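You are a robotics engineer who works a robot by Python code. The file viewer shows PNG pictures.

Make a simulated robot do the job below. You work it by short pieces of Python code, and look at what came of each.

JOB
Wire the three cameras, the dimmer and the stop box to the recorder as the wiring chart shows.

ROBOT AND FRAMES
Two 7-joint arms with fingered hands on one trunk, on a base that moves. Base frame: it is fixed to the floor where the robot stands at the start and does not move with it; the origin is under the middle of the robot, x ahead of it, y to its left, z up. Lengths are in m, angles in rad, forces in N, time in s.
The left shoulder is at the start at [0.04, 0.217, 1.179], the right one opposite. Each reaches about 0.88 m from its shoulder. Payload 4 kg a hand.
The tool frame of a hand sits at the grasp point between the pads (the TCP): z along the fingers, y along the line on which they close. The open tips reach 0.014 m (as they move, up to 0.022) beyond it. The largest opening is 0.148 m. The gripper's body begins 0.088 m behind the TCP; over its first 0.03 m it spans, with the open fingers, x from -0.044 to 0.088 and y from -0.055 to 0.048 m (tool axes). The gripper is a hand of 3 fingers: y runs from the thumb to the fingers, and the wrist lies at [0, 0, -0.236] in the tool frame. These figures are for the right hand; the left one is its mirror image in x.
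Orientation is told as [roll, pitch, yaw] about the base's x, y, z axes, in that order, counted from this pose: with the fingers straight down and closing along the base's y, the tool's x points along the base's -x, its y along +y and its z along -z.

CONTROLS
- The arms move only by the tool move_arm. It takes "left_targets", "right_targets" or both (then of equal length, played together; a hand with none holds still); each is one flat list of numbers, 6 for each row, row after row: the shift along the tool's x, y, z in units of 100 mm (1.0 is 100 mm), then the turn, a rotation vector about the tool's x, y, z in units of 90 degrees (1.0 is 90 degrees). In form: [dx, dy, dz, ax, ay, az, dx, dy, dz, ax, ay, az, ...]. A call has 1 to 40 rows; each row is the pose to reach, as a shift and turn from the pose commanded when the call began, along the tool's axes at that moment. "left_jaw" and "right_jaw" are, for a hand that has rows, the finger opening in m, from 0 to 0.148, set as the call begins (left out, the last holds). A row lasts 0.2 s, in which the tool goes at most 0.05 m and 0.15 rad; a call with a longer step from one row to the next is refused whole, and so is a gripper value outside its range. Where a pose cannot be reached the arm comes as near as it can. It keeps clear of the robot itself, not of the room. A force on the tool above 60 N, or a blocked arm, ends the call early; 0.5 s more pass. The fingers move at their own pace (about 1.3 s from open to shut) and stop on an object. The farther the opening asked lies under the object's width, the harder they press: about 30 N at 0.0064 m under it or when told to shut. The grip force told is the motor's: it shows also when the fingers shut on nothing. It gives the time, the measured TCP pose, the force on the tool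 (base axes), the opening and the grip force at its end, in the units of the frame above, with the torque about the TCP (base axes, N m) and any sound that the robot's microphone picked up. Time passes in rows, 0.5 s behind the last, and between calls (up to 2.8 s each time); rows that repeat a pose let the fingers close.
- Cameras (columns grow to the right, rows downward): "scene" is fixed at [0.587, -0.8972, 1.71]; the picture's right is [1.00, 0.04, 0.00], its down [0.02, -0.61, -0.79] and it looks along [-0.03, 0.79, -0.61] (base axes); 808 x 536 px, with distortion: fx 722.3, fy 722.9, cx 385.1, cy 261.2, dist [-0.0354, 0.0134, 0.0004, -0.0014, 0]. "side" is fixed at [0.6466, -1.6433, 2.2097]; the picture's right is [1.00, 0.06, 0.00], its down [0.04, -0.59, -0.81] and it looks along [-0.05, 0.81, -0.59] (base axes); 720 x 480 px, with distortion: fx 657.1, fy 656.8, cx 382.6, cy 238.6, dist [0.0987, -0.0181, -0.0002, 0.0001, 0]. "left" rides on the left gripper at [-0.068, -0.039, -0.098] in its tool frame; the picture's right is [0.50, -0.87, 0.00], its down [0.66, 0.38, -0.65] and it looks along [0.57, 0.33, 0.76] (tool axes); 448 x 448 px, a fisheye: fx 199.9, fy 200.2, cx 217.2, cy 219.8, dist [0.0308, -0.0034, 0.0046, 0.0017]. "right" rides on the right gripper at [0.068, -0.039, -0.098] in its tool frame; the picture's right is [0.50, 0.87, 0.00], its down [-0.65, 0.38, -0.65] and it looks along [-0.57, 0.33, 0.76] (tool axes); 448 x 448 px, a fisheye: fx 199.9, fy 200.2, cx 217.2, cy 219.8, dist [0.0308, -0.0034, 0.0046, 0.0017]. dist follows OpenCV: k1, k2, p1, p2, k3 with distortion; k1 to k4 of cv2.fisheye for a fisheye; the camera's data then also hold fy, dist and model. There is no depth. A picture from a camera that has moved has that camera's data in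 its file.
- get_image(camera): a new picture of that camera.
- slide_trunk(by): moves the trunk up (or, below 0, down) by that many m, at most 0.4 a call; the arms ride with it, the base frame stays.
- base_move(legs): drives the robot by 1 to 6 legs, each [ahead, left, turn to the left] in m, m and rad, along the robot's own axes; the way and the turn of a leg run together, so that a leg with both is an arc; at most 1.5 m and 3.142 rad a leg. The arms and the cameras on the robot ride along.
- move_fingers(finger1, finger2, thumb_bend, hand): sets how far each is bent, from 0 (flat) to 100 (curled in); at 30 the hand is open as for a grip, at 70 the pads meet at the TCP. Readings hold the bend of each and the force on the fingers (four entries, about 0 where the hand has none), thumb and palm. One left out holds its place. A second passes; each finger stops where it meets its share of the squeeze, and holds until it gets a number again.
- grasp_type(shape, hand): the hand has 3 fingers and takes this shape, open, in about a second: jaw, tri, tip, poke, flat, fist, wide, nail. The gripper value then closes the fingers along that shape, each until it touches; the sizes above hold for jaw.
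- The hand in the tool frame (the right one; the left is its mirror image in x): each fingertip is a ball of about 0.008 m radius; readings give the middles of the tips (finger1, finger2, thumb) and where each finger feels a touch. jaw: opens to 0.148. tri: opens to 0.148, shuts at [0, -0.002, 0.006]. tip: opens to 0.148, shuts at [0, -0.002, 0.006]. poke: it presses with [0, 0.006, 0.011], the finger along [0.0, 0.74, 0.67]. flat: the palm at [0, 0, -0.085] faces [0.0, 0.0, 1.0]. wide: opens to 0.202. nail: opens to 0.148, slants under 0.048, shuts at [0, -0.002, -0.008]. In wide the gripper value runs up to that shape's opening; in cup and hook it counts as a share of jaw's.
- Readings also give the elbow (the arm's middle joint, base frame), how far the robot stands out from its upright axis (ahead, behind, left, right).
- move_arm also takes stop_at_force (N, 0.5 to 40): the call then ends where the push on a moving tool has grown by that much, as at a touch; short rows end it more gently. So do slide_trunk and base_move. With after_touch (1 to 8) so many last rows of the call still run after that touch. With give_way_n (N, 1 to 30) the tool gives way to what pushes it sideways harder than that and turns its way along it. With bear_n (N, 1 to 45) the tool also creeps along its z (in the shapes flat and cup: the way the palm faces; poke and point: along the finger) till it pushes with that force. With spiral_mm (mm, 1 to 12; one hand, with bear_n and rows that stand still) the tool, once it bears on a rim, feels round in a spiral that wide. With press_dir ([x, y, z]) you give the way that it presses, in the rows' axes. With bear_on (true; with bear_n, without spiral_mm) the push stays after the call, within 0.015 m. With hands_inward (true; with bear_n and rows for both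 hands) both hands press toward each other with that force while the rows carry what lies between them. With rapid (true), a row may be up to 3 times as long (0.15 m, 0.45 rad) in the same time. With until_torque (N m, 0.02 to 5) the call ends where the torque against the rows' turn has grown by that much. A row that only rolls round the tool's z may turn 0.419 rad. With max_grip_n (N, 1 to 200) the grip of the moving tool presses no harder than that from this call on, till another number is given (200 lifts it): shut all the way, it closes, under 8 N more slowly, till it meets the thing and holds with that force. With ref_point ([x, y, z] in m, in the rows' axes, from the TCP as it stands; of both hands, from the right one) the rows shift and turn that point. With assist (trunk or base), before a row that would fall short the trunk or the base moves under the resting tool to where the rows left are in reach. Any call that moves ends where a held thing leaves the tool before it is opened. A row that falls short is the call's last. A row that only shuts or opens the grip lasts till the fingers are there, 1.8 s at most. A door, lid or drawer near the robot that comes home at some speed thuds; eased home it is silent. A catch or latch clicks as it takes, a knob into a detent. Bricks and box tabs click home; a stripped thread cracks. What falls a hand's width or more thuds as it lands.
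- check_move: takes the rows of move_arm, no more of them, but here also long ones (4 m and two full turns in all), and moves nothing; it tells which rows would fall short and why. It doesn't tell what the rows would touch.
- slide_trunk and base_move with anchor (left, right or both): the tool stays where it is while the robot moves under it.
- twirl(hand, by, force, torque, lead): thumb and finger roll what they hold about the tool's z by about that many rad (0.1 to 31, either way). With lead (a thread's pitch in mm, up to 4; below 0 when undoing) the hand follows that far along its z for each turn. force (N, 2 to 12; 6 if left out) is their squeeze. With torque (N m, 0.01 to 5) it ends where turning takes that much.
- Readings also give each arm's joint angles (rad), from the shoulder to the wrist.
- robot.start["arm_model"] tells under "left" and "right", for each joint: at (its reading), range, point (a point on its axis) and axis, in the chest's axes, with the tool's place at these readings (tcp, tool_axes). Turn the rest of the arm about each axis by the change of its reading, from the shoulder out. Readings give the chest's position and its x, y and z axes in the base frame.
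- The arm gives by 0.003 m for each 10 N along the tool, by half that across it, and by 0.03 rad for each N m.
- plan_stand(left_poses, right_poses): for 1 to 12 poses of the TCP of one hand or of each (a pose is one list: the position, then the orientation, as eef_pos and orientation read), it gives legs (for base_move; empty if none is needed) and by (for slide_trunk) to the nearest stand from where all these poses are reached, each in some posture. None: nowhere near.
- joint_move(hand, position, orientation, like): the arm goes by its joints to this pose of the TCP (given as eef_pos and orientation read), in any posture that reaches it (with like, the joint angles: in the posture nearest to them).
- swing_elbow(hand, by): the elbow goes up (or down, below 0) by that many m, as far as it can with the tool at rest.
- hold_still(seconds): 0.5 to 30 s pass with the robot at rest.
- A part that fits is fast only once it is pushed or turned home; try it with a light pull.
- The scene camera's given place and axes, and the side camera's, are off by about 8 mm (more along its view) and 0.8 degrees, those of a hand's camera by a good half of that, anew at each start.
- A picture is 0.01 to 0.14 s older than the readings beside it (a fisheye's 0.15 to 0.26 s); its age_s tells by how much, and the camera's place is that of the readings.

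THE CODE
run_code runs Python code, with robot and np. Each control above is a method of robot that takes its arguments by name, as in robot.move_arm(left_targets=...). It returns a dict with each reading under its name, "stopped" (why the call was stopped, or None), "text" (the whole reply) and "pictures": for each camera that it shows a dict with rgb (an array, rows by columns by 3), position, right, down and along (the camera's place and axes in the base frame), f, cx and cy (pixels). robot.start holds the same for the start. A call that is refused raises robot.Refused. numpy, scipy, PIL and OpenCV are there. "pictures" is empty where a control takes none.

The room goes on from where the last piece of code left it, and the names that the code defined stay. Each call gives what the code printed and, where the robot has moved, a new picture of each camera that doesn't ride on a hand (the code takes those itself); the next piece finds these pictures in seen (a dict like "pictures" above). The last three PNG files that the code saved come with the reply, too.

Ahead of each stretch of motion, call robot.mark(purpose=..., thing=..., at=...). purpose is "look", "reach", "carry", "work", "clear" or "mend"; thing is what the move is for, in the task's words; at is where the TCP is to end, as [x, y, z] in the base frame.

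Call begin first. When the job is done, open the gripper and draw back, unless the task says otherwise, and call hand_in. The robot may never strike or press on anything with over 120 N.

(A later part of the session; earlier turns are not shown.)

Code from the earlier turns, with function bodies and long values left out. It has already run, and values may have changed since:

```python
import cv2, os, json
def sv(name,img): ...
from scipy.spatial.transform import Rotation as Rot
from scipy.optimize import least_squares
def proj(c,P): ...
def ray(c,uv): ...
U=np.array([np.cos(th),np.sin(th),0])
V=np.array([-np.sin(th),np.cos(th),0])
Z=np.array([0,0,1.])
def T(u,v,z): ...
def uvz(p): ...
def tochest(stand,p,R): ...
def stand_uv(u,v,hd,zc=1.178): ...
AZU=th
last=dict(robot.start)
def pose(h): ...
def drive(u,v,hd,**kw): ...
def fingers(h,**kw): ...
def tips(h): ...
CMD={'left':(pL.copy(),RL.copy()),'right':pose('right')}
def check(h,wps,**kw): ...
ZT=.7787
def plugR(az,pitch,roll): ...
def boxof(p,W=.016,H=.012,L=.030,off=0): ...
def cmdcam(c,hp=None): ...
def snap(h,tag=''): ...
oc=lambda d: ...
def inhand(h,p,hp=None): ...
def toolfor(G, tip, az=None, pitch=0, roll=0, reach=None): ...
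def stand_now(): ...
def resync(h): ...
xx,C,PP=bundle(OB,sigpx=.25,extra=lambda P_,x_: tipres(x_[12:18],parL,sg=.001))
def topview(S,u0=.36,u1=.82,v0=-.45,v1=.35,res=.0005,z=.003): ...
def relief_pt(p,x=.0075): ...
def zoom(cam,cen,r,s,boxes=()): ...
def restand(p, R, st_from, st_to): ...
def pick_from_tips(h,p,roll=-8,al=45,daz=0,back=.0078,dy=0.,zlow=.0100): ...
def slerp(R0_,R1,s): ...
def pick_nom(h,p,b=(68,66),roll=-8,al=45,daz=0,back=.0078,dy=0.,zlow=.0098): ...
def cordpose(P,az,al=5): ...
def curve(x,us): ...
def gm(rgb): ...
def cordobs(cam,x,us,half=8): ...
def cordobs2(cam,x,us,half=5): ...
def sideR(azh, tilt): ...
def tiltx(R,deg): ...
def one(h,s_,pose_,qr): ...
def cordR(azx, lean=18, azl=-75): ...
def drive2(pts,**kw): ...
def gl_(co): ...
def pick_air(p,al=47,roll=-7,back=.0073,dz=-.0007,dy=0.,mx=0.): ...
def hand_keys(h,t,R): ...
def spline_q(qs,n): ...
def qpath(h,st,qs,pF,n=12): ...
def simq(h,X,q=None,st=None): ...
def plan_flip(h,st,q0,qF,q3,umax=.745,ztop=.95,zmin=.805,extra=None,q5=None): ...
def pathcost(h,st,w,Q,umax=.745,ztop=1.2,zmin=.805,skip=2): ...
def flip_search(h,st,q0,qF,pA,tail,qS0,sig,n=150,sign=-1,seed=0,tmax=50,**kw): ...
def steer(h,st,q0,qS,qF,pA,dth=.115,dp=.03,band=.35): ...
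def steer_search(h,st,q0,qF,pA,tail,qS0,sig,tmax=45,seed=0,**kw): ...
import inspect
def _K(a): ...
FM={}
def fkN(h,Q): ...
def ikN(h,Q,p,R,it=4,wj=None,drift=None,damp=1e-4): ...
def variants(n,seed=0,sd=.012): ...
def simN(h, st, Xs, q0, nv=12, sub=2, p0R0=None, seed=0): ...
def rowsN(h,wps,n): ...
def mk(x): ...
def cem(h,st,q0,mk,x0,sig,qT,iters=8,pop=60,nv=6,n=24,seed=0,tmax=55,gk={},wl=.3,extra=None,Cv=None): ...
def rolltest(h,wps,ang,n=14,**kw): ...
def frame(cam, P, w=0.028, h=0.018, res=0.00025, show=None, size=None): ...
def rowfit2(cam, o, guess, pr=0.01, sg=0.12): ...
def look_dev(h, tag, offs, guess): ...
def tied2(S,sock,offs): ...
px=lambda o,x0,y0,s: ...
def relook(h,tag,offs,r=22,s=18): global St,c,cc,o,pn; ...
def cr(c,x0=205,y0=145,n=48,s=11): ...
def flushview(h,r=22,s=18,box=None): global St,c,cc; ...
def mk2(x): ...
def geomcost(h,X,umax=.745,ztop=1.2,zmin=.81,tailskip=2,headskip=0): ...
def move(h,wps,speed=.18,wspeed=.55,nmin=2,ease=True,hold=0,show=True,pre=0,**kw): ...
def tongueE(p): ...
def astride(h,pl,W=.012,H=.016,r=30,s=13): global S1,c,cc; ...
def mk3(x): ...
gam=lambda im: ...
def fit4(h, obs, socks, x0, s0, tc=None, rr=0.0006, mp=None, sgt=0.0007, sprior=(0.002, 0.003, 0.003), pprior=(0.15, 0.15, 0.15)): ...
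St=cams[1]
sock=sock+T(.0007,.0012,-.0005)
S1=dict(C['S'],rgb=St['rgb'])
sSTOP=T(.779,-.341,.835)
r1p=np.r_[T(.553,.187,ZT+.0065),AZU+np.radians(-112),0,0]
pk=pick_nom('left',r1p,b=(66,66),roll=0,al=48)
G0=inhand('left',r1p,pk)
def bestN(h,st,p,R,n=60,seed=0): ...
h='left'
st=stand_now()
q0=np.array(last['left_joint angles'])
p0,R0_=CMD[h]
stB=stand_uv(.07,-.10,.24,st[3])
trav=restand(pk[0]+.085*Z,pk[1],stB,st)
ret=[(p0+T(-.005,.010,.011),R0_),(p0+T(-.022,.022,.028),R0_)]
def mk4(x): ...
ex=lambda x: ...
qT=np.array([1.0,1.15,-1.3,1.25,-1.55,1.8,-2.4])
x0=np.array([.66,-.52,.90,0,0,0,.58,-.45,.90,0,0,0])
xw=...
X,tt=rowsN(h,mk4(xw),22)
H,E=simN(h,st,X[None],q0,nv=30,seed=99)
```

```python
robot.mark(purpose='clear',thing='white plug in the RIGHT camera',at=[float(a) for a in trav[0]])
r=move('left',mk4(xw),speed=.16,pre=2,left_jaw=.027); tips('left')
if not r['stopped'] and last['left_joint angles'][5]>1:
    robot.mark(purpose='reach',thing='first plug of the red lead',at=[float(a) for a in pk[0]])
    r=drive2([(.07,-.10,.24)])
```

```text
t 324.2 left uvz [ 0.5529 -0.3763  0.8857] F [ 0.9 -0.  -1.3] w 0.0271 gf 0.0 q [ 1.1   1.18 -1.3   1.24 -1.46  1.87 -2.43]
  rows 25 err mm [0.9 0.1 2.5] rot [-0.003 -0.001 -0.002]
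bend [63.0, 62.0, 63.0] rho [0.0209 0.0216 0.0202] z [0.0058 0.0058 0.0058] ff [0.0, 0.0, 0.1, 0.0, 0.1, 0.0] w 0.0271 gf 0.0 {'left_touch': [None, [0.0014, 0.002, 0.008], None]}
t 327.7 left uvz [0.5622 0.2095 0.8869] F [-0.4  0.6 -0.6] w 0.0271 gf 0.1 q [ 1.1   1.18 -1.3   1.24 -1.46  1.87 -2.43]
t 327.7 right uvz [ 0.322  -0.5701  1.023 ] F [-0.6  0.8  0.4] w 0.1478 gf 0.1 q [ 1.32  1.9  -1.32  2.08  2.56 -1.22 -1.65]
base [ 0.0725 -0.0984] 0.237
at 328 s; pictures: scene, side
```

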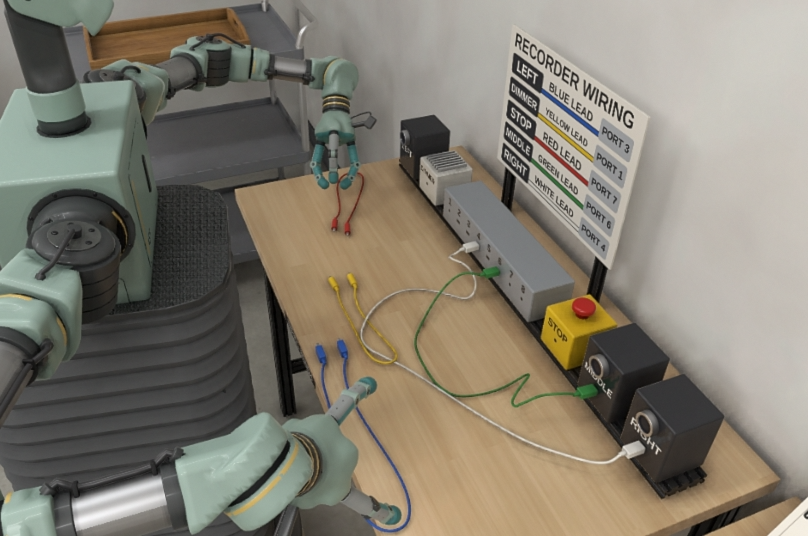

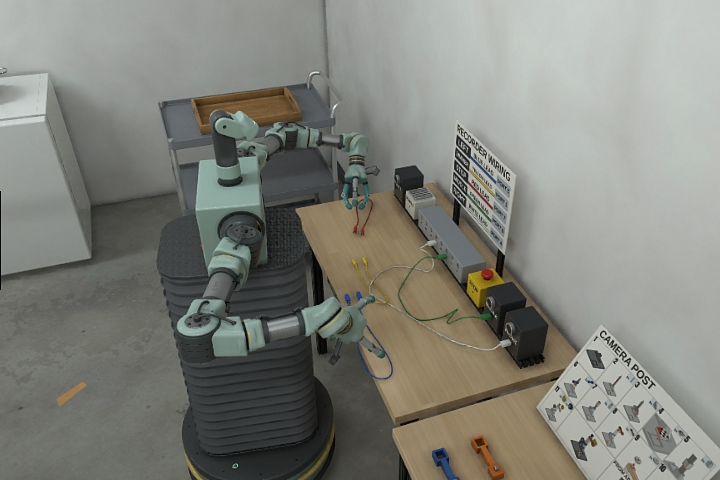

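```python
print(uvz(CMD['left'][0]),uvz(pose('left')[0])); resync('left'); print(uvz(CMD['left'][0]))
c=snap('left','r1'); cc=cmdcam(c); S1=dict(C['S'],rgb=robot.get_image(camera='scene')['pictures']['scene']['rgb'])
def cyl(p,r=.0065,L=.030,off=0,n=12):
    R=plugR(*p[3:6]); a=np.linspace(0,2*np.pi,n,endpoint=False)
    return [np.array([p[:3]+R@[off+s*L/2,r*np.cos(t),r*np.sin(t)] for t in a]) for s in(-1,1)]
bx=[boxof(r1p,.013,.013)]
sv('a.png',np.vstack([np.hstack([zoom(cc,r1p[:3],32,12,bx),zoom(cc,r1p[:3],32,12)]),np.hstack([zoom(S1,r1p[:3],24,16,bx),zoom(S1,r1p[:3],24,16)])]))
sv('b.png',topview(S1,.38,.82,-.66,.42,res=.0007,z=.003))
```

```text
[0.565  0.2084 0.8832] [0.5622 0.2095 0.8869]
[0.5624 0.209  0.8862]
crop origin 131 154 scale 12 size 768 
crop origin 131 154 scale 12 size 768 
crop origin 310 199 scale 16 size 768 
crop origin 310 199 scale 16 size 768
at 328 s; pictures: a.png, b.png
```

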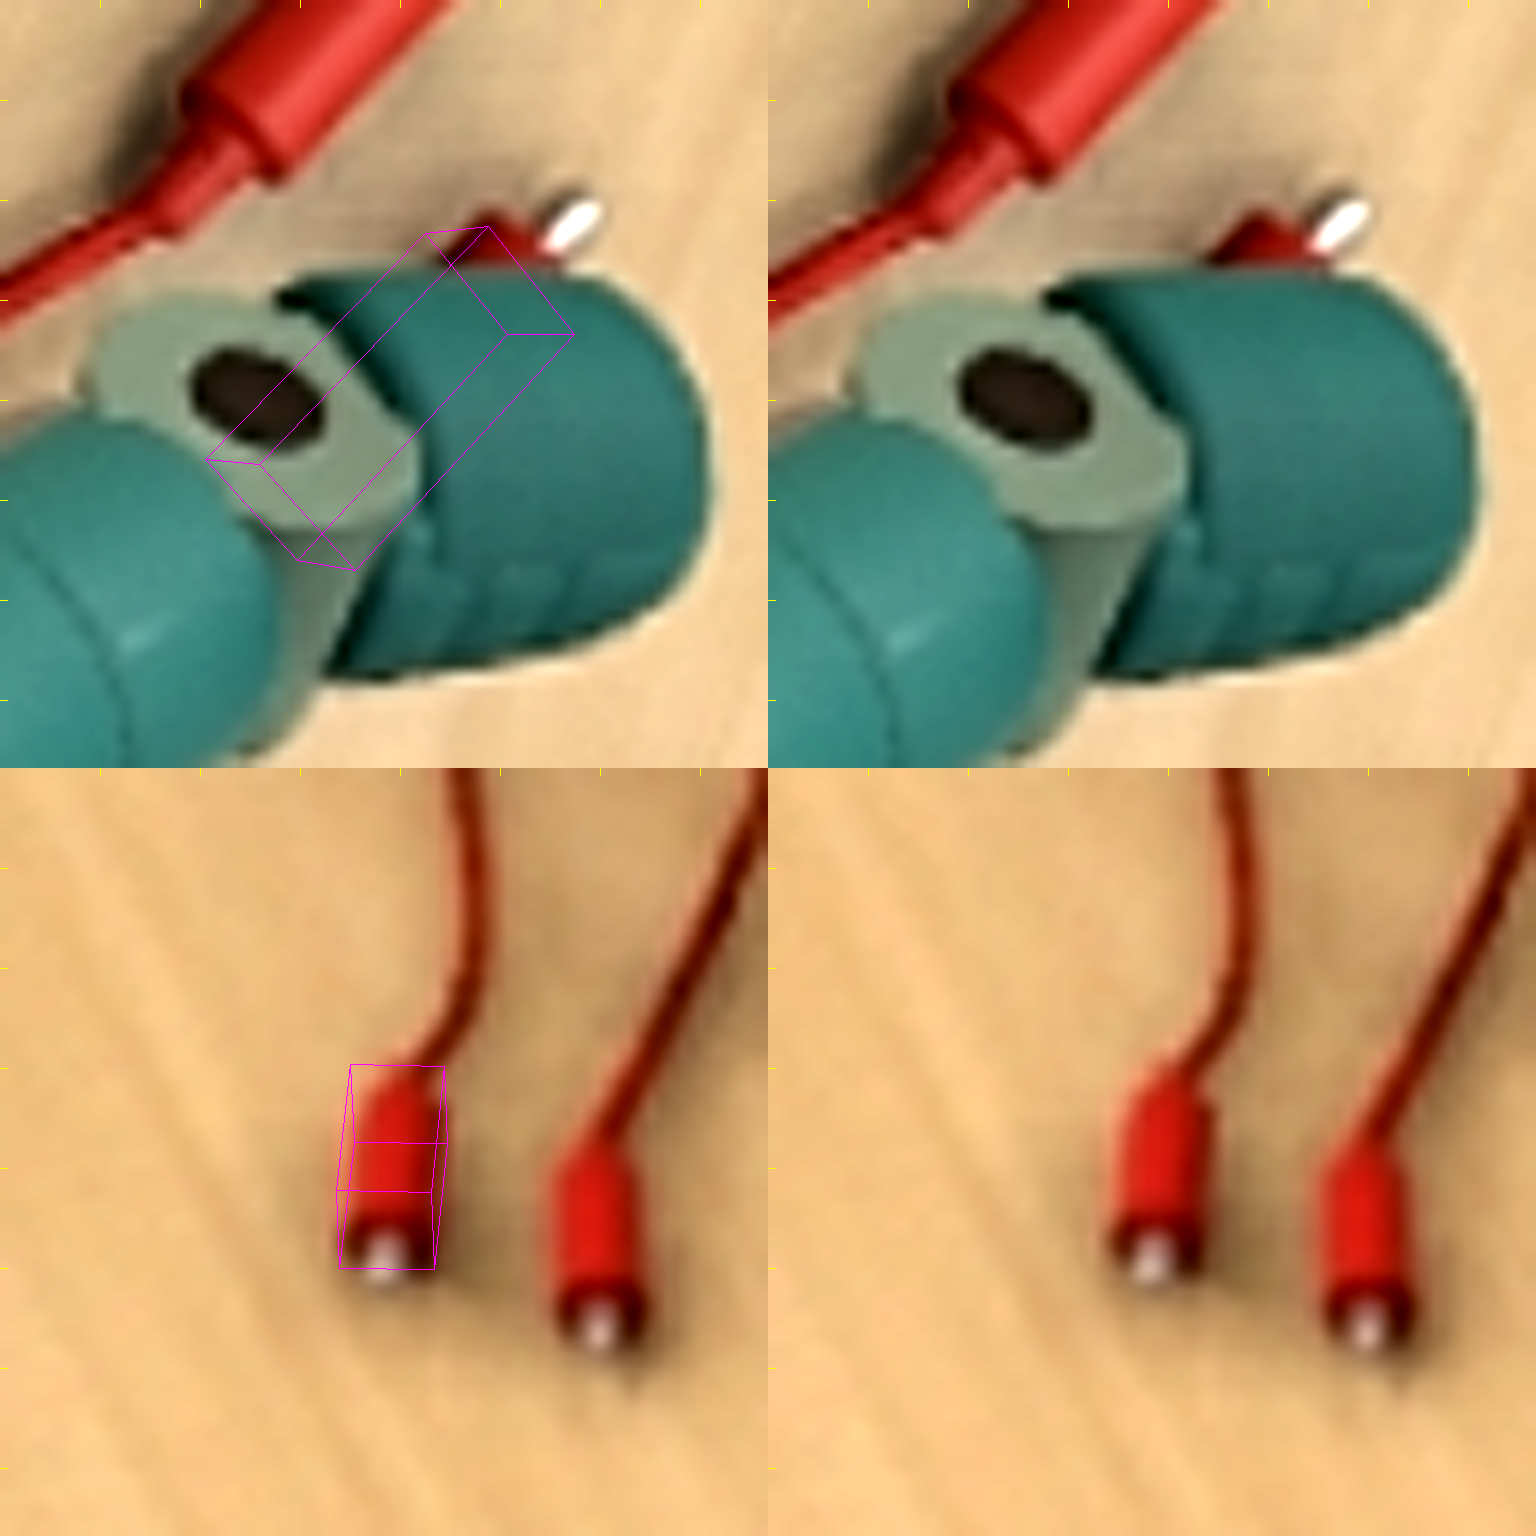

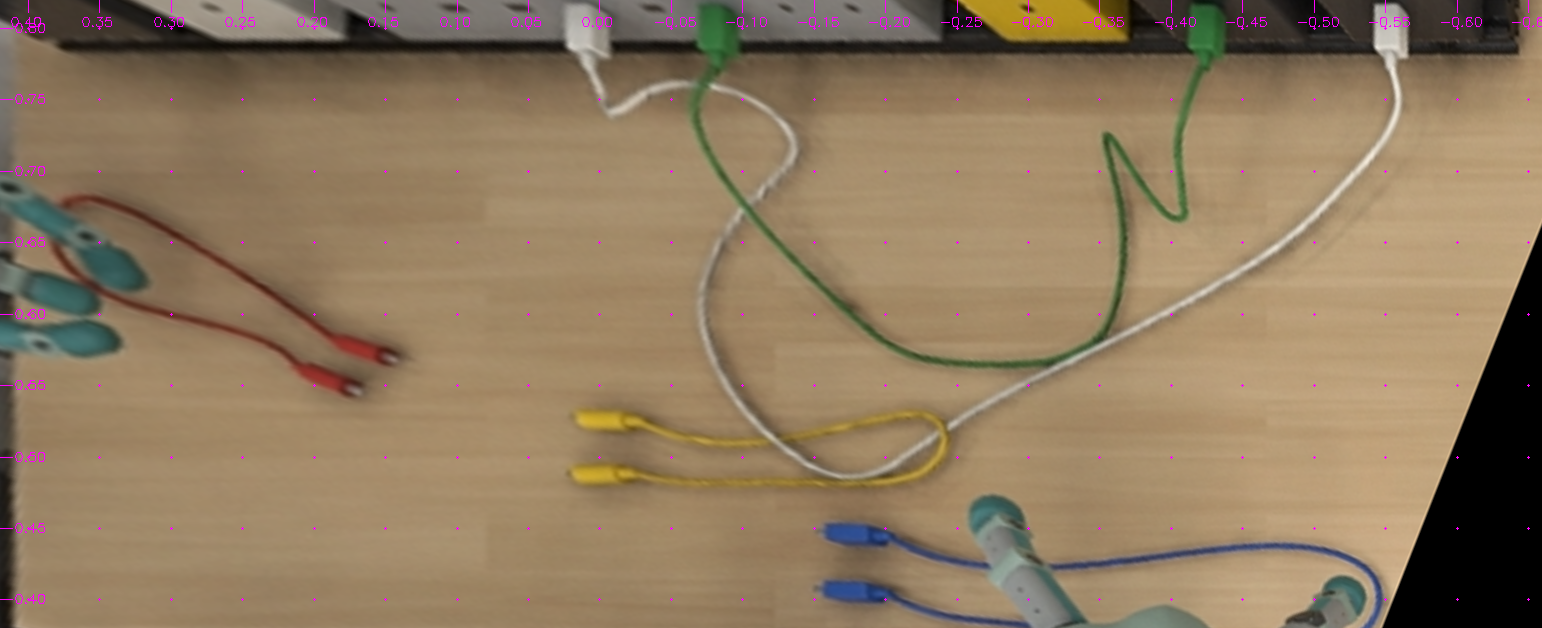

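```python
r1p=np.r_[T(.5538,.186,ZT+.0065),AZU+np.radians(-113),0,0]
pk=pick_nom('left',r1p,b=(68,68),roll=0,al=46,back=.008,zlow=.0095)
r=move('left',[(pk[0]+.025*Z,pk[1])],speed=.1,left_jaw=.024)
fingers('left',finger1=68,finger2=68); print(last['left_fingertips'])
c=snap('left','r1'); cc=cmdcam(c); S1=dict(C['S'],rgb=robot.get_image(camera='scene')['pictures']['scene']['rgb'])
bx=[boxof(r1p,.013,.013)]
sv('a.png',np.vstack([np.hstack([zoom(cc,r1p[:3],32,12,bx),zoom(cc,r1p[:3],32,12)]),np.hstack([zoom(S1,r1p[:3],24,16,bx),zoom(S1,r1p[:3],24,16)])]))
sv('b.png',cv2.resize(c['rgb'][100:324,100:324],(896,896),interpolation=cv2.INTER_CUBIC))
```

```text
t 329.1 left uvz [0.5626 0.2091 0.8205] F [-1.   0.1  0. ] w 0.0243 gf 0.1 q [ 1.    1.11 -1.31  1.16 -1.46  1.78 -2.49]
  rows 4 err mm [-0.2  2.  -0.9] rot [-0.002  0.001 -0.001]
bend [68.0, 68.0, 63.0] rho [0.0113 0.0132 0.0193] z [0.0066 0.0057 0.0066] ff [0.1, 0.0, 0.0, 0.0, 0.0, 0.0] w 0.0126 gf 0.0 {'left_touch': [None, [0.0014, 0.002, 0.008], None]}
[[-0.0096, 0.006, 0.0066], [0.0117, 0.0061, 0.0057], [0.0006, -0.0193, 0.0066]]
crop origin 166 155 scale 12 size 768 
crop origin 166 155 scale 12 size 768 
crop origin 311 200 scale 16 size 768 
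crop origin 311 200 scale 16 size 768
at 330 s; pictures: scene, side, a.png, b.png
```

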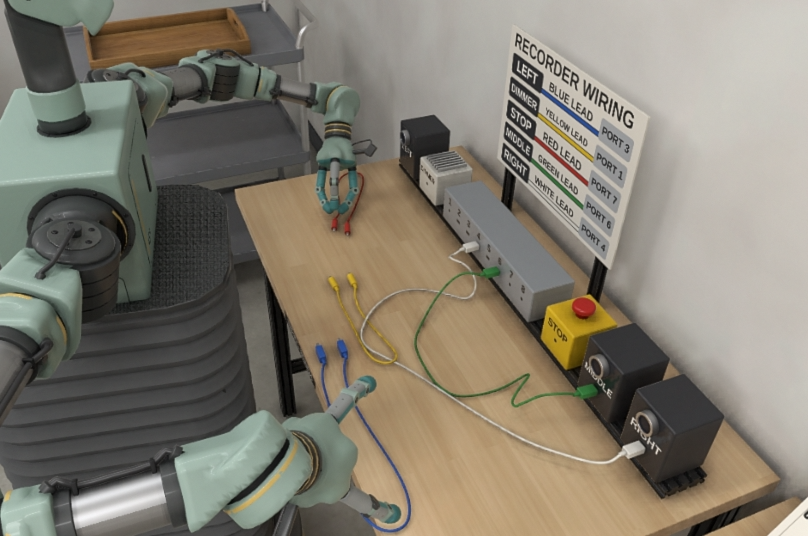

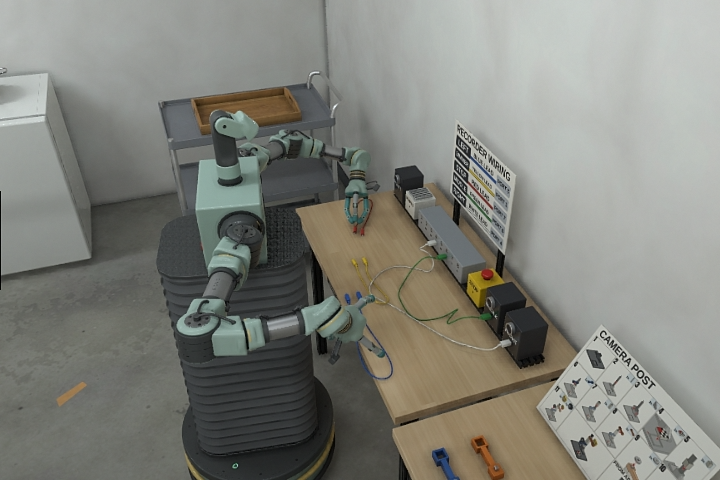

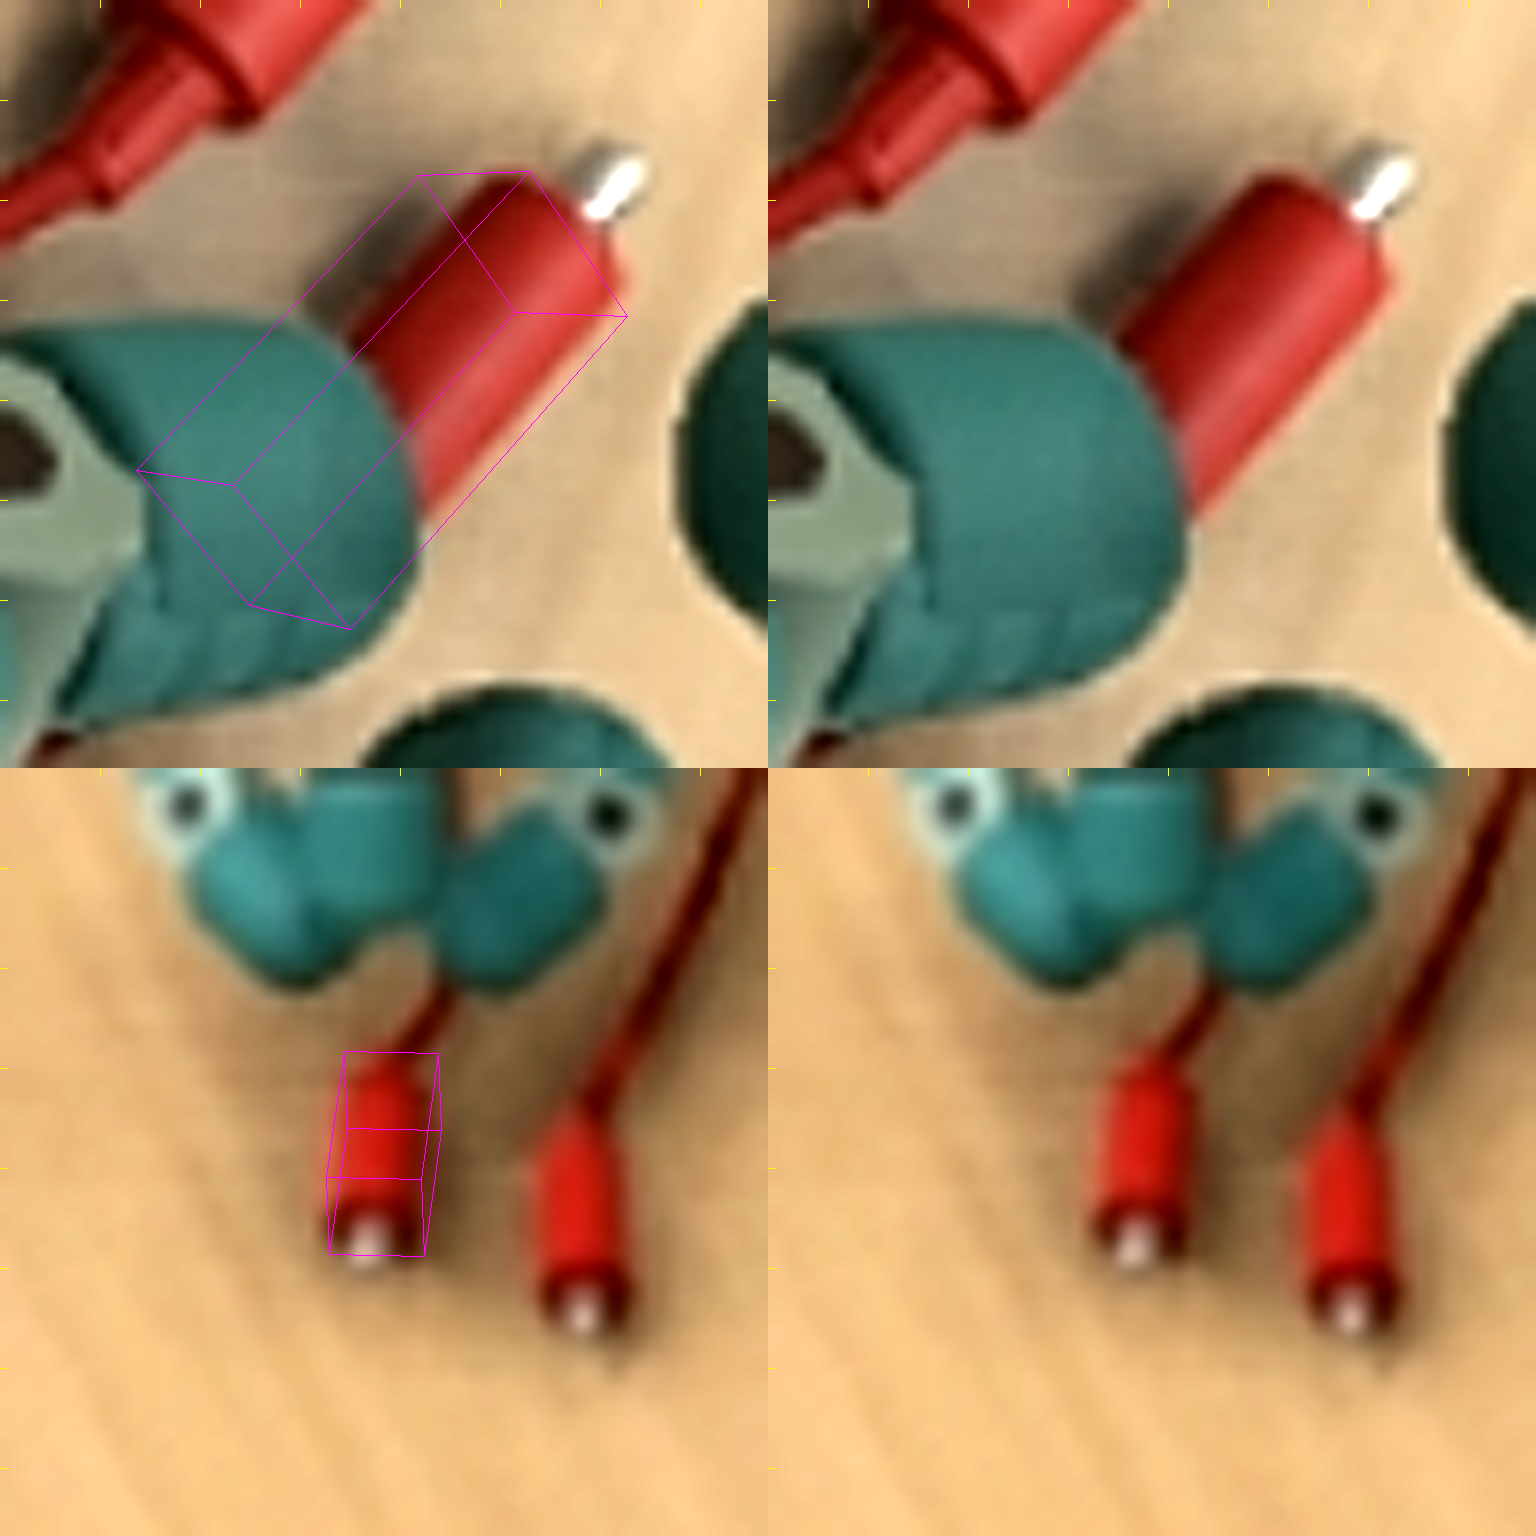

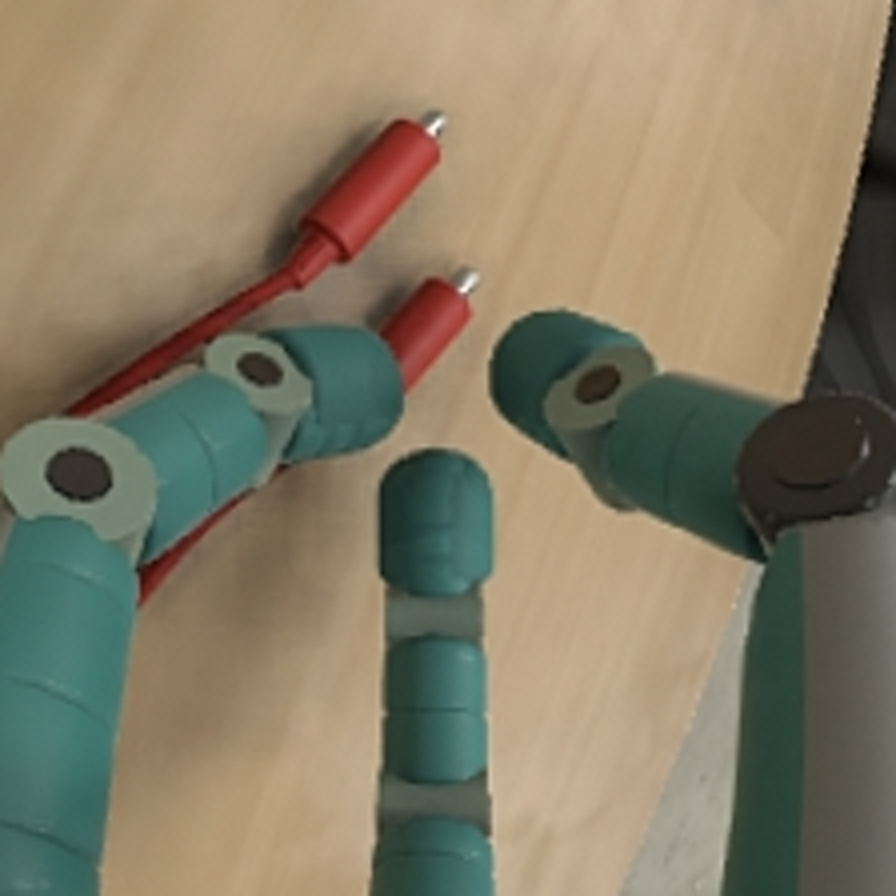

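```python
from scipy import ndimage as ndi
def colmask(rgb,col):
    f=rgb.astype(np.float32)+3; R_,G_,B_=f[...,0],f[...,1],f[...,2]; S_=R_+G_+B_
    if col=='red': m=((R_-G_)/S_-.10)/.30
    elif col=='yellow': m=((G_-B_)/S_-.09)/.17
    elif col=='blue': m=((B_-np.maximum(R_,G_))/S_+.10)/.36
    teal=((G_-R_)/S_>.025)&((B_-G_)/S_<.04)
    return np.clip(m,0,1),teal
def contour(cam,cen,col,r=30,lev=.5,up=4,occ=2):
    uv=proj(cam,cen)[0]; x0,y0=max(0,int(uv[0])-r),max(0,int(uv[1])-r); im=cam['rgb'][y0:y0+2*r,x0:x0+2*r]
    m,teal=colmask(cv2.resize(im,None,fx=up,fy=up,interpolation=cv2.INTER_CUBIC),col)
    cs,_=cv2.findContours((m>lev).astype(np.uint8),cv2.RETR_LIST,cv2.CHAIN_APPROX_NONE); P=np.concatenate([c_[:,0] for c_ in cs if len(c_)>30])[::2]
    bad=ndi.binary_dilation(ndi.binary_opening(teal,iterations=2),iterations=occ*up); P=P[~bad[P[:,1],P[:,0]]]; P=P[(P.min(1)>1)&(P[:,0]<m.shape[1]-2)&(P[:,1]<m.shape[0]-2)]
    return (P+.5)/up-.5+[x0,y0]
def sdf_round(X,rad=.0065,L=.030,rr=.0004):
    x=X[...,0]; rho=np.hypot(X[...,1],X[...,2]); a=rho-rad+rr; b=np.abs(x)-L/2+rr
    d=np.minimum(np.maximum(a,b),0)+np.hypot(np.maximum(a,0),np.maximum(b,0))-rr
    xr=-x-L/2; a=rho-(.0035-.075*np.clip(xr,0,.01)); b=np.abs(xr-.004)-.006
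    return np.minimum(d,np.minimum(np.maximum(a,b),0)+np.hypot(np.maximum(a,0),np.maximum(b,0)))
def raysd(cam,D,p,sdf,shift=0):
    o=cam['position']-shift; R=plugR(*p[3:6]); t0=D@(p[:3]-o); t=t0[:,None]+np.linspace(-.03,.03,121)
    X=(o+D[:,None]*t[...,None]-p[:3])@R; d=sdf(X); i=d.argmin(1); return d[np.arange(len(D)),i],X[np.arange(len(D)),i,0]
PINL=.009
def fit_round(cams,col,x0,tips_=None,socks=None,s0=None,table=False,tc=None,h='left',free=False,shift=.003,sg=(.0004,.0008),gate=.003,pr=(.006,.2,.15),rad=.0065,L=.030,sprior=(.002,.003,.003),levs=(.5,.5),pinl=None):
    n=len(cams)-1; pinl=pinl or PINL; Cs=[contour(c_,x0[:3],col,r=45 if i==0 else 22,lev=levs[i]) for i,c_ in enumerate(cams)]; Ds=[ray(c_,P) for c_,P in zip(cams,Cs)]
    p=np.r_[x0[:5],rad,L,s0 if s0 is not None else np.zeros(3),np.zeros(3*n)]; pt,Rt=CMD[h]
    for it,g in enumerate((gate,gate*.6,gate*.45)):
        sel=[]
        for i,c_ in enumerate(cams):
            d,xx=raysd(c_,Ds[i],np.r_[p[:5],0],lambda X:sdf_round(X,p[5],p[6]),p[7+3*i:10+3*i] if i else 0); sel.append((np.abs(d)<g*(1+.3*i))&(xx>-.023))
        def f(q):
            r=[]; pp=np.r_[q[:5],0]; R=plugR(*pp[3:])
            for i,c_ in enumerate(cams):
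                d=q[7+3*i:10+3*i] if i else 0
                if sel[i].any(): r.append(raysd(c_,Ds[i][sel[i]],pp,lambda X:sdf_round(X,q[5],q[6]),d)[0]/sg[min(i,1)]/2.5)
                if tips_ and tips_[i] is not None: r.append((proj(c_,q[:3]+d+R[:,0]*(q[6]/2+pinl))[0]-tips_[i])/.35)
                if socks and socks[i] is not None: r.append((proj(c_,q[7:10]+d)[0]-socks[i])/(.2 if i==0 else .3))
            r.append(q[10:]/shift); r.append((q[:5]-x0[:5])/np.r_[[pr[0]]*3,pr[1],pr[2]]); r.append((q[5:7]-[rad,L])/(.002 if free else 1e-5))
            r.append(np.array([(q[7:10]-(s0 if s0 is not None else 0))@a for a in(U,V,Z)])/sprior)
            if table: r.append([(q[2]-q[5]-ZT-.0005)/.001,q[4]/.02])
            if tc is not None:
                e=((pt+Rt@np.mean(tc,0))-q[:3])@R; ax=R.T@Rt[:,0]; a1=np.array([0,ax[1],ax[2]]); a1/=np.linalg.norm(a1); r.append([e@a1/.0007,e@np.cross([1,0,0],a1)/.0014])
            return np.concatenate(r)
        so=least_squares(f,p,x_scale=[.001]*3+[.05]*2+[.001]*(5+3*n),diff_step=None,loss='soft_l1',max_nfev=25); p=so.x
    pp=np.r_[p[:5],0]; R=plugR(*pp[3:]); sd=np.sqrt(np.diag(np.linalg.inv(so.jac.T@so.jac)))
    print('centre',uvz(p[:3]),'az %.1f pitch %.1f'%tuple(np.degrees(p[3:5]-[AZU,0])),'rad %.2f L %.1f'%(p[5]*1e3,p[6]*1e3),'pts',[int(s_.sum()) for s_ in sel],'rms %.2f'%np.sqrt(np.mean(so.fun**2)),'sd',(sd[:3]*1e3).round(1),np.degrees(sd[3:5]).round(1),'shift',(p[10:]*1e3).round(1))
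    if s0 is not None: print('tip-sock',(uvz(p[:3]+R[:,0]*(p[6]/2+pinl)-p[7:10])*1e3).round(1),'sock',uvz(p[7:10]),'pinch',None if tc is None else (((pt+Rt@np.mean(tc,0))-p[:3])@R*1000).round(1))
    cams2=[dict(c_,position=c_['position']-(p[7+3*i:10+3*i] if i else 0),pts=Cs[i][sel[i]]) for i,c_ in enumerate(cams)]
    return pp,p[7:10],cams2
def zround(cam,p,cen,r,s,sock=None,rad=.0065,L=.030):
    im=gam(zoom(cam,cen,r,s)).copy(); uv=proj(cam,cen)[0]; o=np.array([int(round(uv[0]))-r,int(round(uv[1]))-r]); g=lambda q:((q-o+.5)*s).astype(np.int32)
    for ring in cyl(p,rad,L,0,32)+cyl(p,.002,PINL,L/2+PINL/2,16): cv2.polylines(im,[g(proj(cam,ring))],True,(255,0,255),1)
    if sock is not None: cv2.polylines(im,[g(proj(cam,[sock+.00275*(np.cos(a)*V+np.sin(a)*Z) for a in np.linspace(0,6.283,20)]))],True,(0,255,255),1)
    for q in g(cam.get('pts',np.zeros((0,2)))): cv2.circle(im,tuple(map(int,q)),1,(0,255,0),-1)
    return im
r2g=np.r_[T(.575,.161,ZT+.0065),AZU+np.radians(-106),0,0]
r2p,_,k2=fit_round([cc,S1],'red',r2g,table=True,free=True,gate=.004)
r1f,_,k1=fit_round([cc,S1],'red',r1p,table=True,gate=.004)
sv('a.png',np.vstack([np.hstack([zround(k2[0],r2p,r2p[:3],32,12),zround(k2[1],r2p,r2p[:3],24,16)]),np.hstack([zround(k1[0],r1f,r1f[:3],32,12),zround(k1[1],r1f,r1f[:3],24,16)])]))
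```

```text
centre [0.5726 0.1597 0.7856] az -108.1 pitch 0.3 rad 5.85 L 29.3 pts [178, 52] rms 0.26 sd [0.3 0.6 1. ] [0.5 1. ] shift [0.6 1.1 0.9]
centre [0.5522 0.185  0.7848] az -116.7 pitch 0.2 rad 6.50 L 30.0 pts [98, 48] rms 0.64 sd [0.7 0.8 1.3] [1.4 1. ] shift [1.8 2.8 3.1]
crop origin 160 115 scale 12 size 768 
crop origin 323 204 scale 16 size 768 
crop origin 167 155 scale 12 size 768 
crop origin 311 198 scale 16 size 768
at 330 s; pictures: a.png
```

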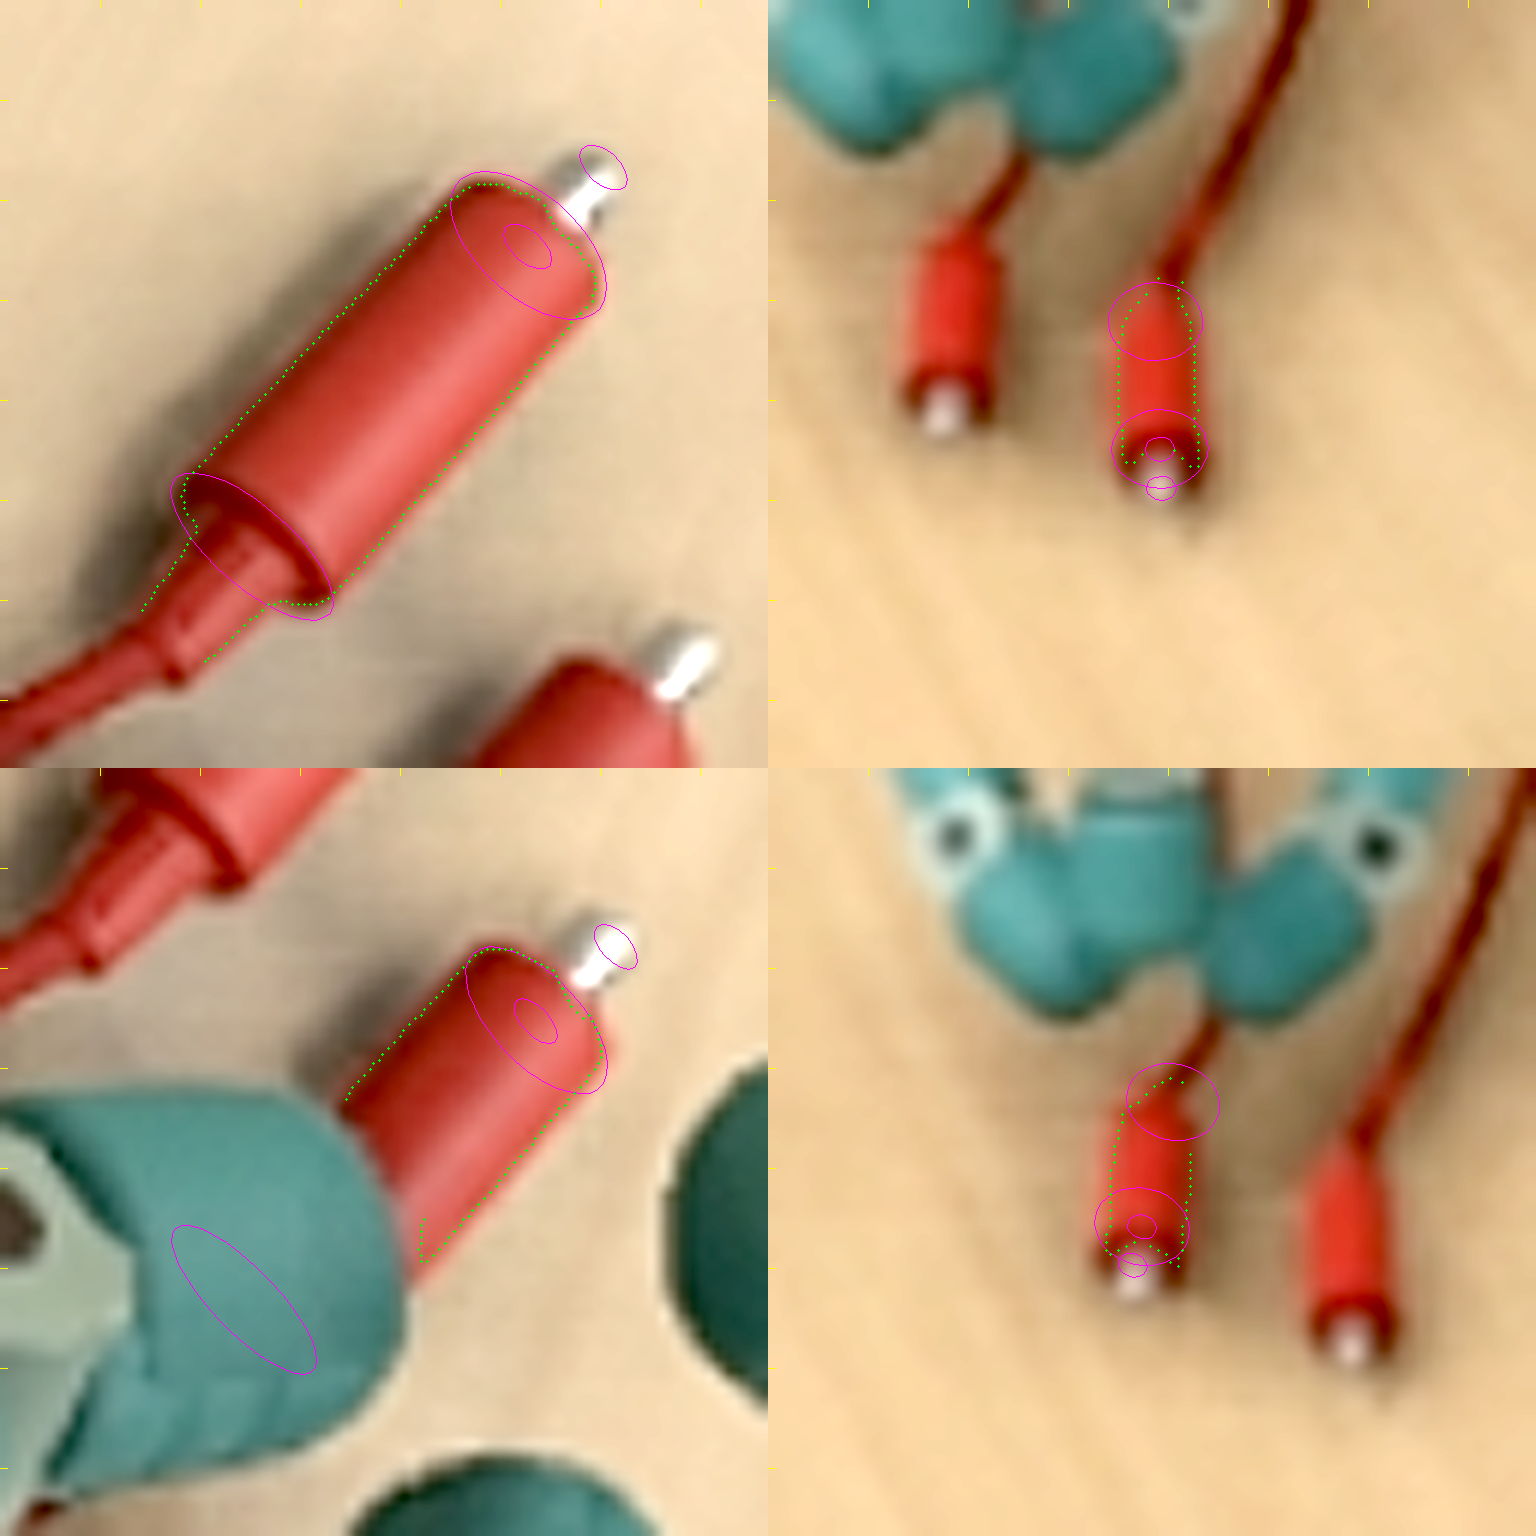

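```python
r2p,_,k2=fit_round([cc,S1],'red',r2p,table=True,free=True,gate=.003,levs=(.27,.27))
r1f,_,k1=fit_round([cc,S1],'red',np.r_[r1p[:3]+T(-.001,-.001,0),r1p[3:]],table=True,gate=.003,levs=(.27,.27),tips_=[np.array([166+628/12-.5,155+166/12-.5]),np.array([311+367/16-.5,200+487/16-.5])])
sv('a.png',np.vstack([np.hstack([zround(k2[0],r2p,r2p[:3],32,12),zround(k2[1],r2p,r2p[:3],24,16)]),np.hstack([zround(k1[0],r1f,r1f[:3],32,12),zround(k1[1],r1f,r1f[:3],24,16)])]))
```

```text
centre [0.5727 0.1599 0.7857] az -108.4 pitch -0.3 rad 6.23 L 29.8 pts [175, 55] rms 0.17 sd [0.3 0.6 0.9] [0.5 0.9] shift [0.5 0.7 0.9]
centre [0.5516 0.1848 0.7851] az -113.1 pitch 0.1 rad 6.50 L 30.0 pts [96, 51] rms 0.26 sd [0.5 0.6 0.9] [0.8 0.9] shift [1.2 0.8 0.8]
crop origin 160 115 scale 12 size 768 
crop origin 323 204 scale 16 size 768 
crop origin 168 155 scale 12 size 768 
crop origin 310 200 scale 16 size 768
at 330 s; pictures: a.png
```

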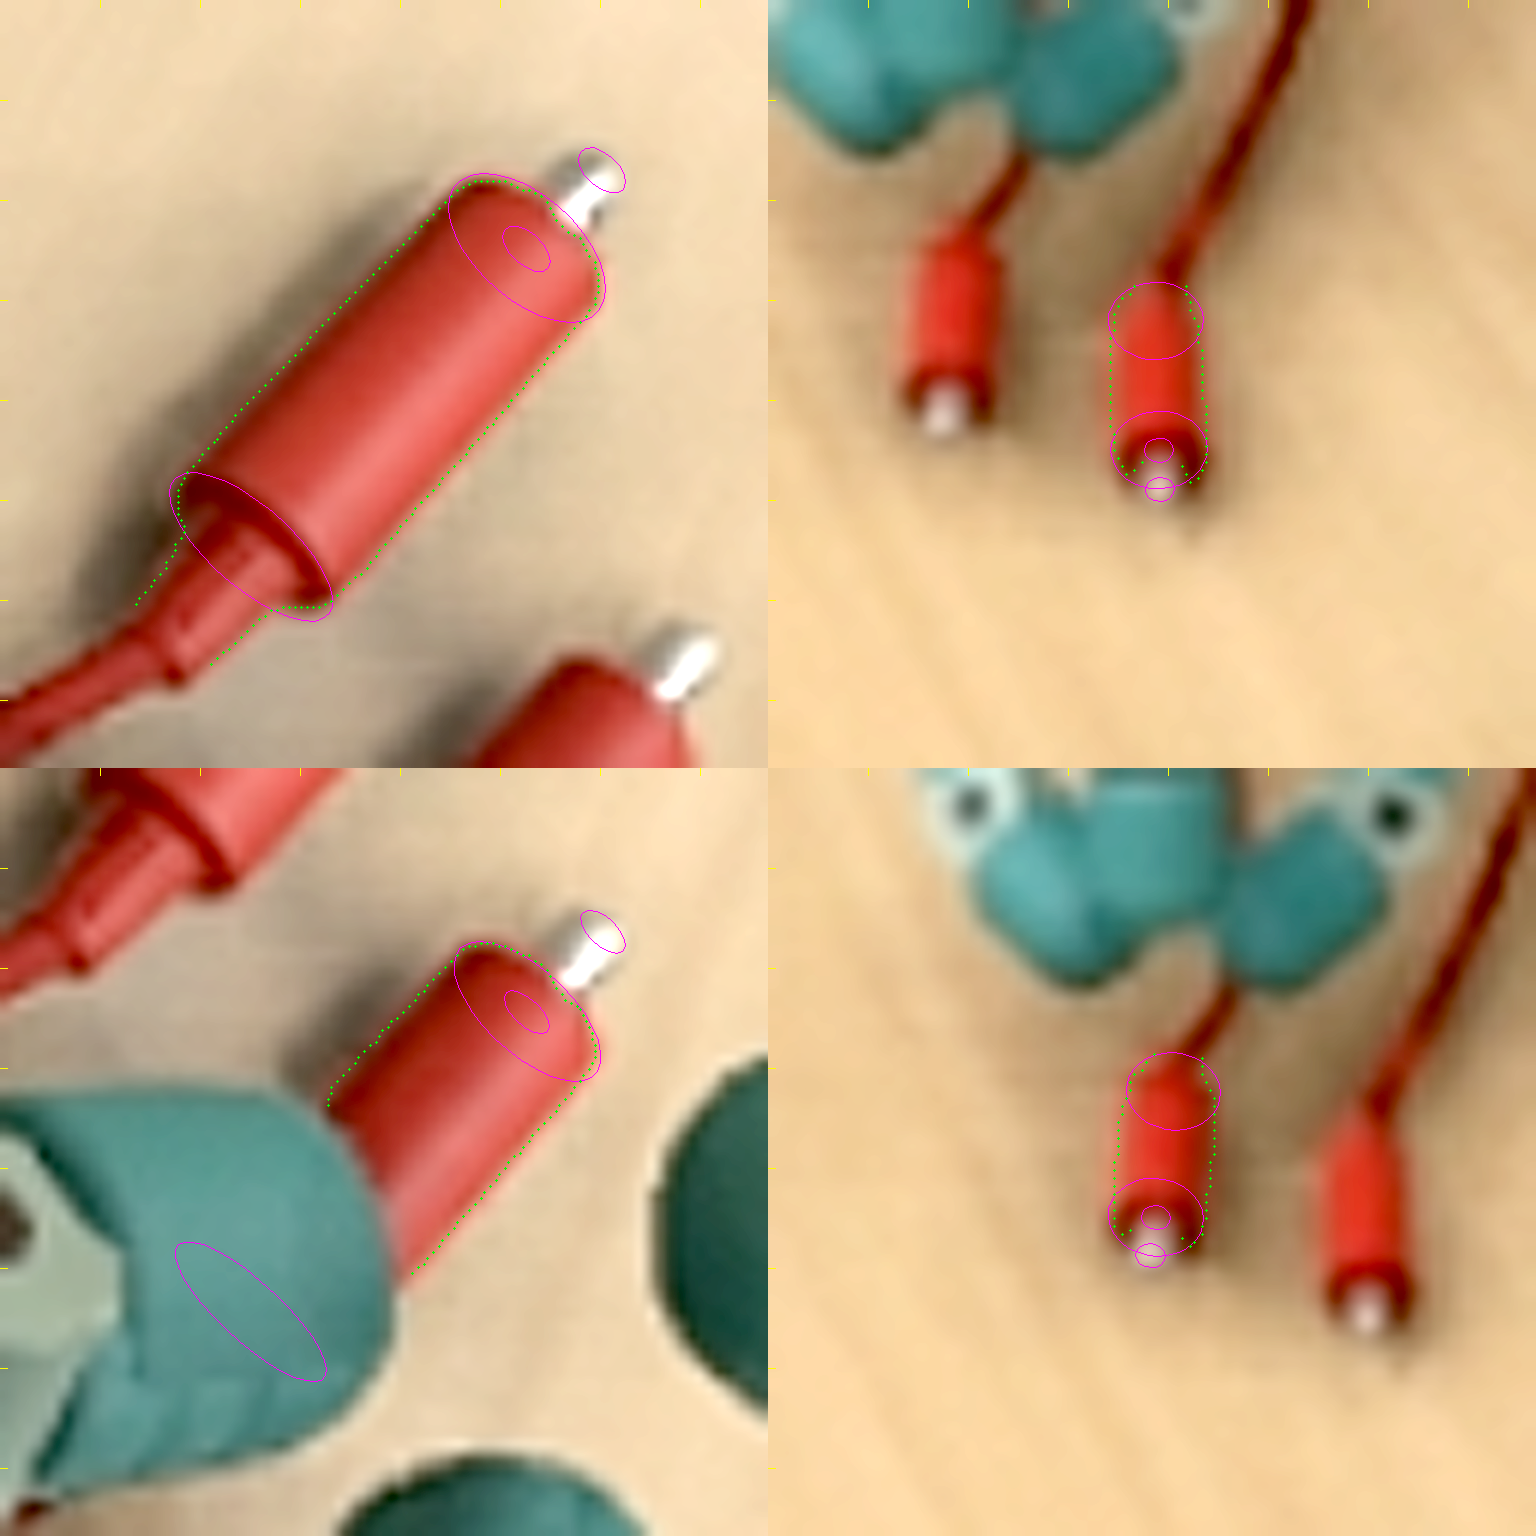

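```python
r1f[:3]+=T(.0003,.0002,0)
pk=pick_from_tips('left',r1f,roll=0,al=46,back=.0078,zlow=.0104); print(uvz(pk[0]),uvz(pk[0]-CMD['left'][0]))
r=move('left',[(pk[0]+.012*Z,pk[1]),pk],speed=.03,hold=3,max_grip_n=16); tips('left')
```

```text
[0.5617 0.2055 0.798 ] [-0.001  -0.0016 -0.0234]
t 331.5 left uvz [0.5606 0.2075 0.798 ] F [-0.4  0.6 -0.4] w 0.0126 gf 0.3 q [ 0.96  1.08 -1.31  1.11 -1.45  1.75 -2.52]
  rows 7 err mm [-1.1  2.  -0. ] rot [-0.001  0.001  0.   ]
bend [68.0, 68.0, 63.0] rho [0.0113 0.0118 0.0193] z [0.0066 0.0063 0.0066] ff [0.1, 0.3, 0.0, 0.1, 0.0, 0.1] w 0.0126 gf 0.3 {'left_touch': [None, [0.0033, 0.0071, 0.0081], None]}
at 332 s; pictures: scene, side
```

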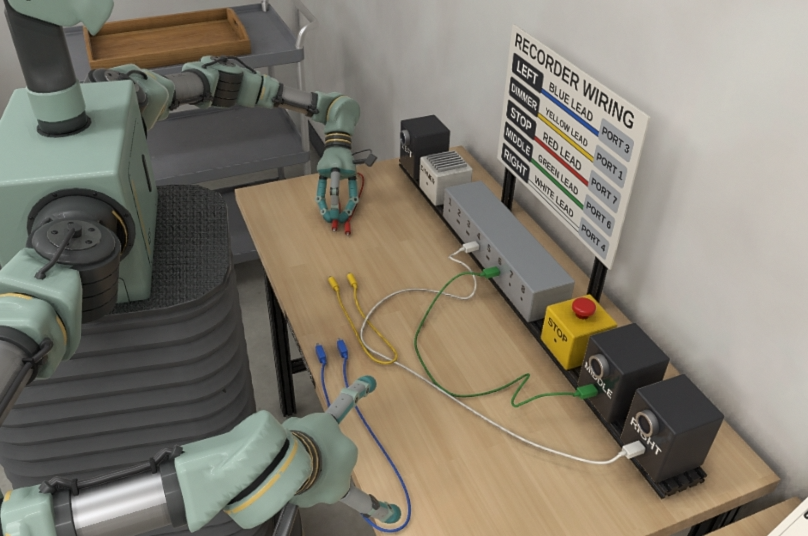

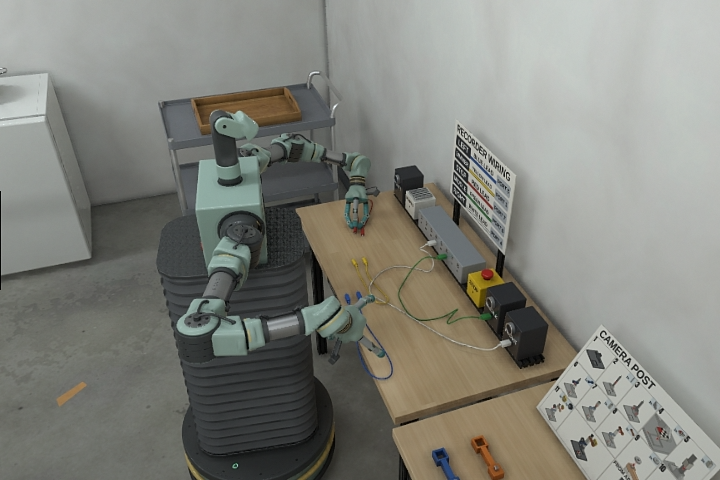

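```python
def astrideR(h,pl,r=30,s=13):
    global c,cc,S1
    c=snap(h,'g'); cc=cmdcam(c); S1=dict(C['S'],rgb=robot.get_image(camera='scene')['pictures']['scene']['rgb'])
    t=np.array(last[h+'_fingertips']); pt,Rt=pose(h); R=plugR(*pl[3:6]); print('tips in plug frame (measured)',(((pt+t@Rt.T)-pl[:3])@R*1000).round(1).tolist())
    cen=relief_pt(pl,-.005); sv('a.png',np.hstack([zround(cc,pl,cen,r,s),zround(S1,pl,cen,r,s)]))
astrideR('left',r1f)
```

```text
tips in plug frame (measured) [[-23.5, 8.8, 4.0], [-23.7, -11.0, 4.2], [-5.9, -1.4, 22.2]]
crop origin 178 170 scale 13 size 780 
crop origin 304 191 scale 13 size 780
at 332 s; pictures: a.png
```

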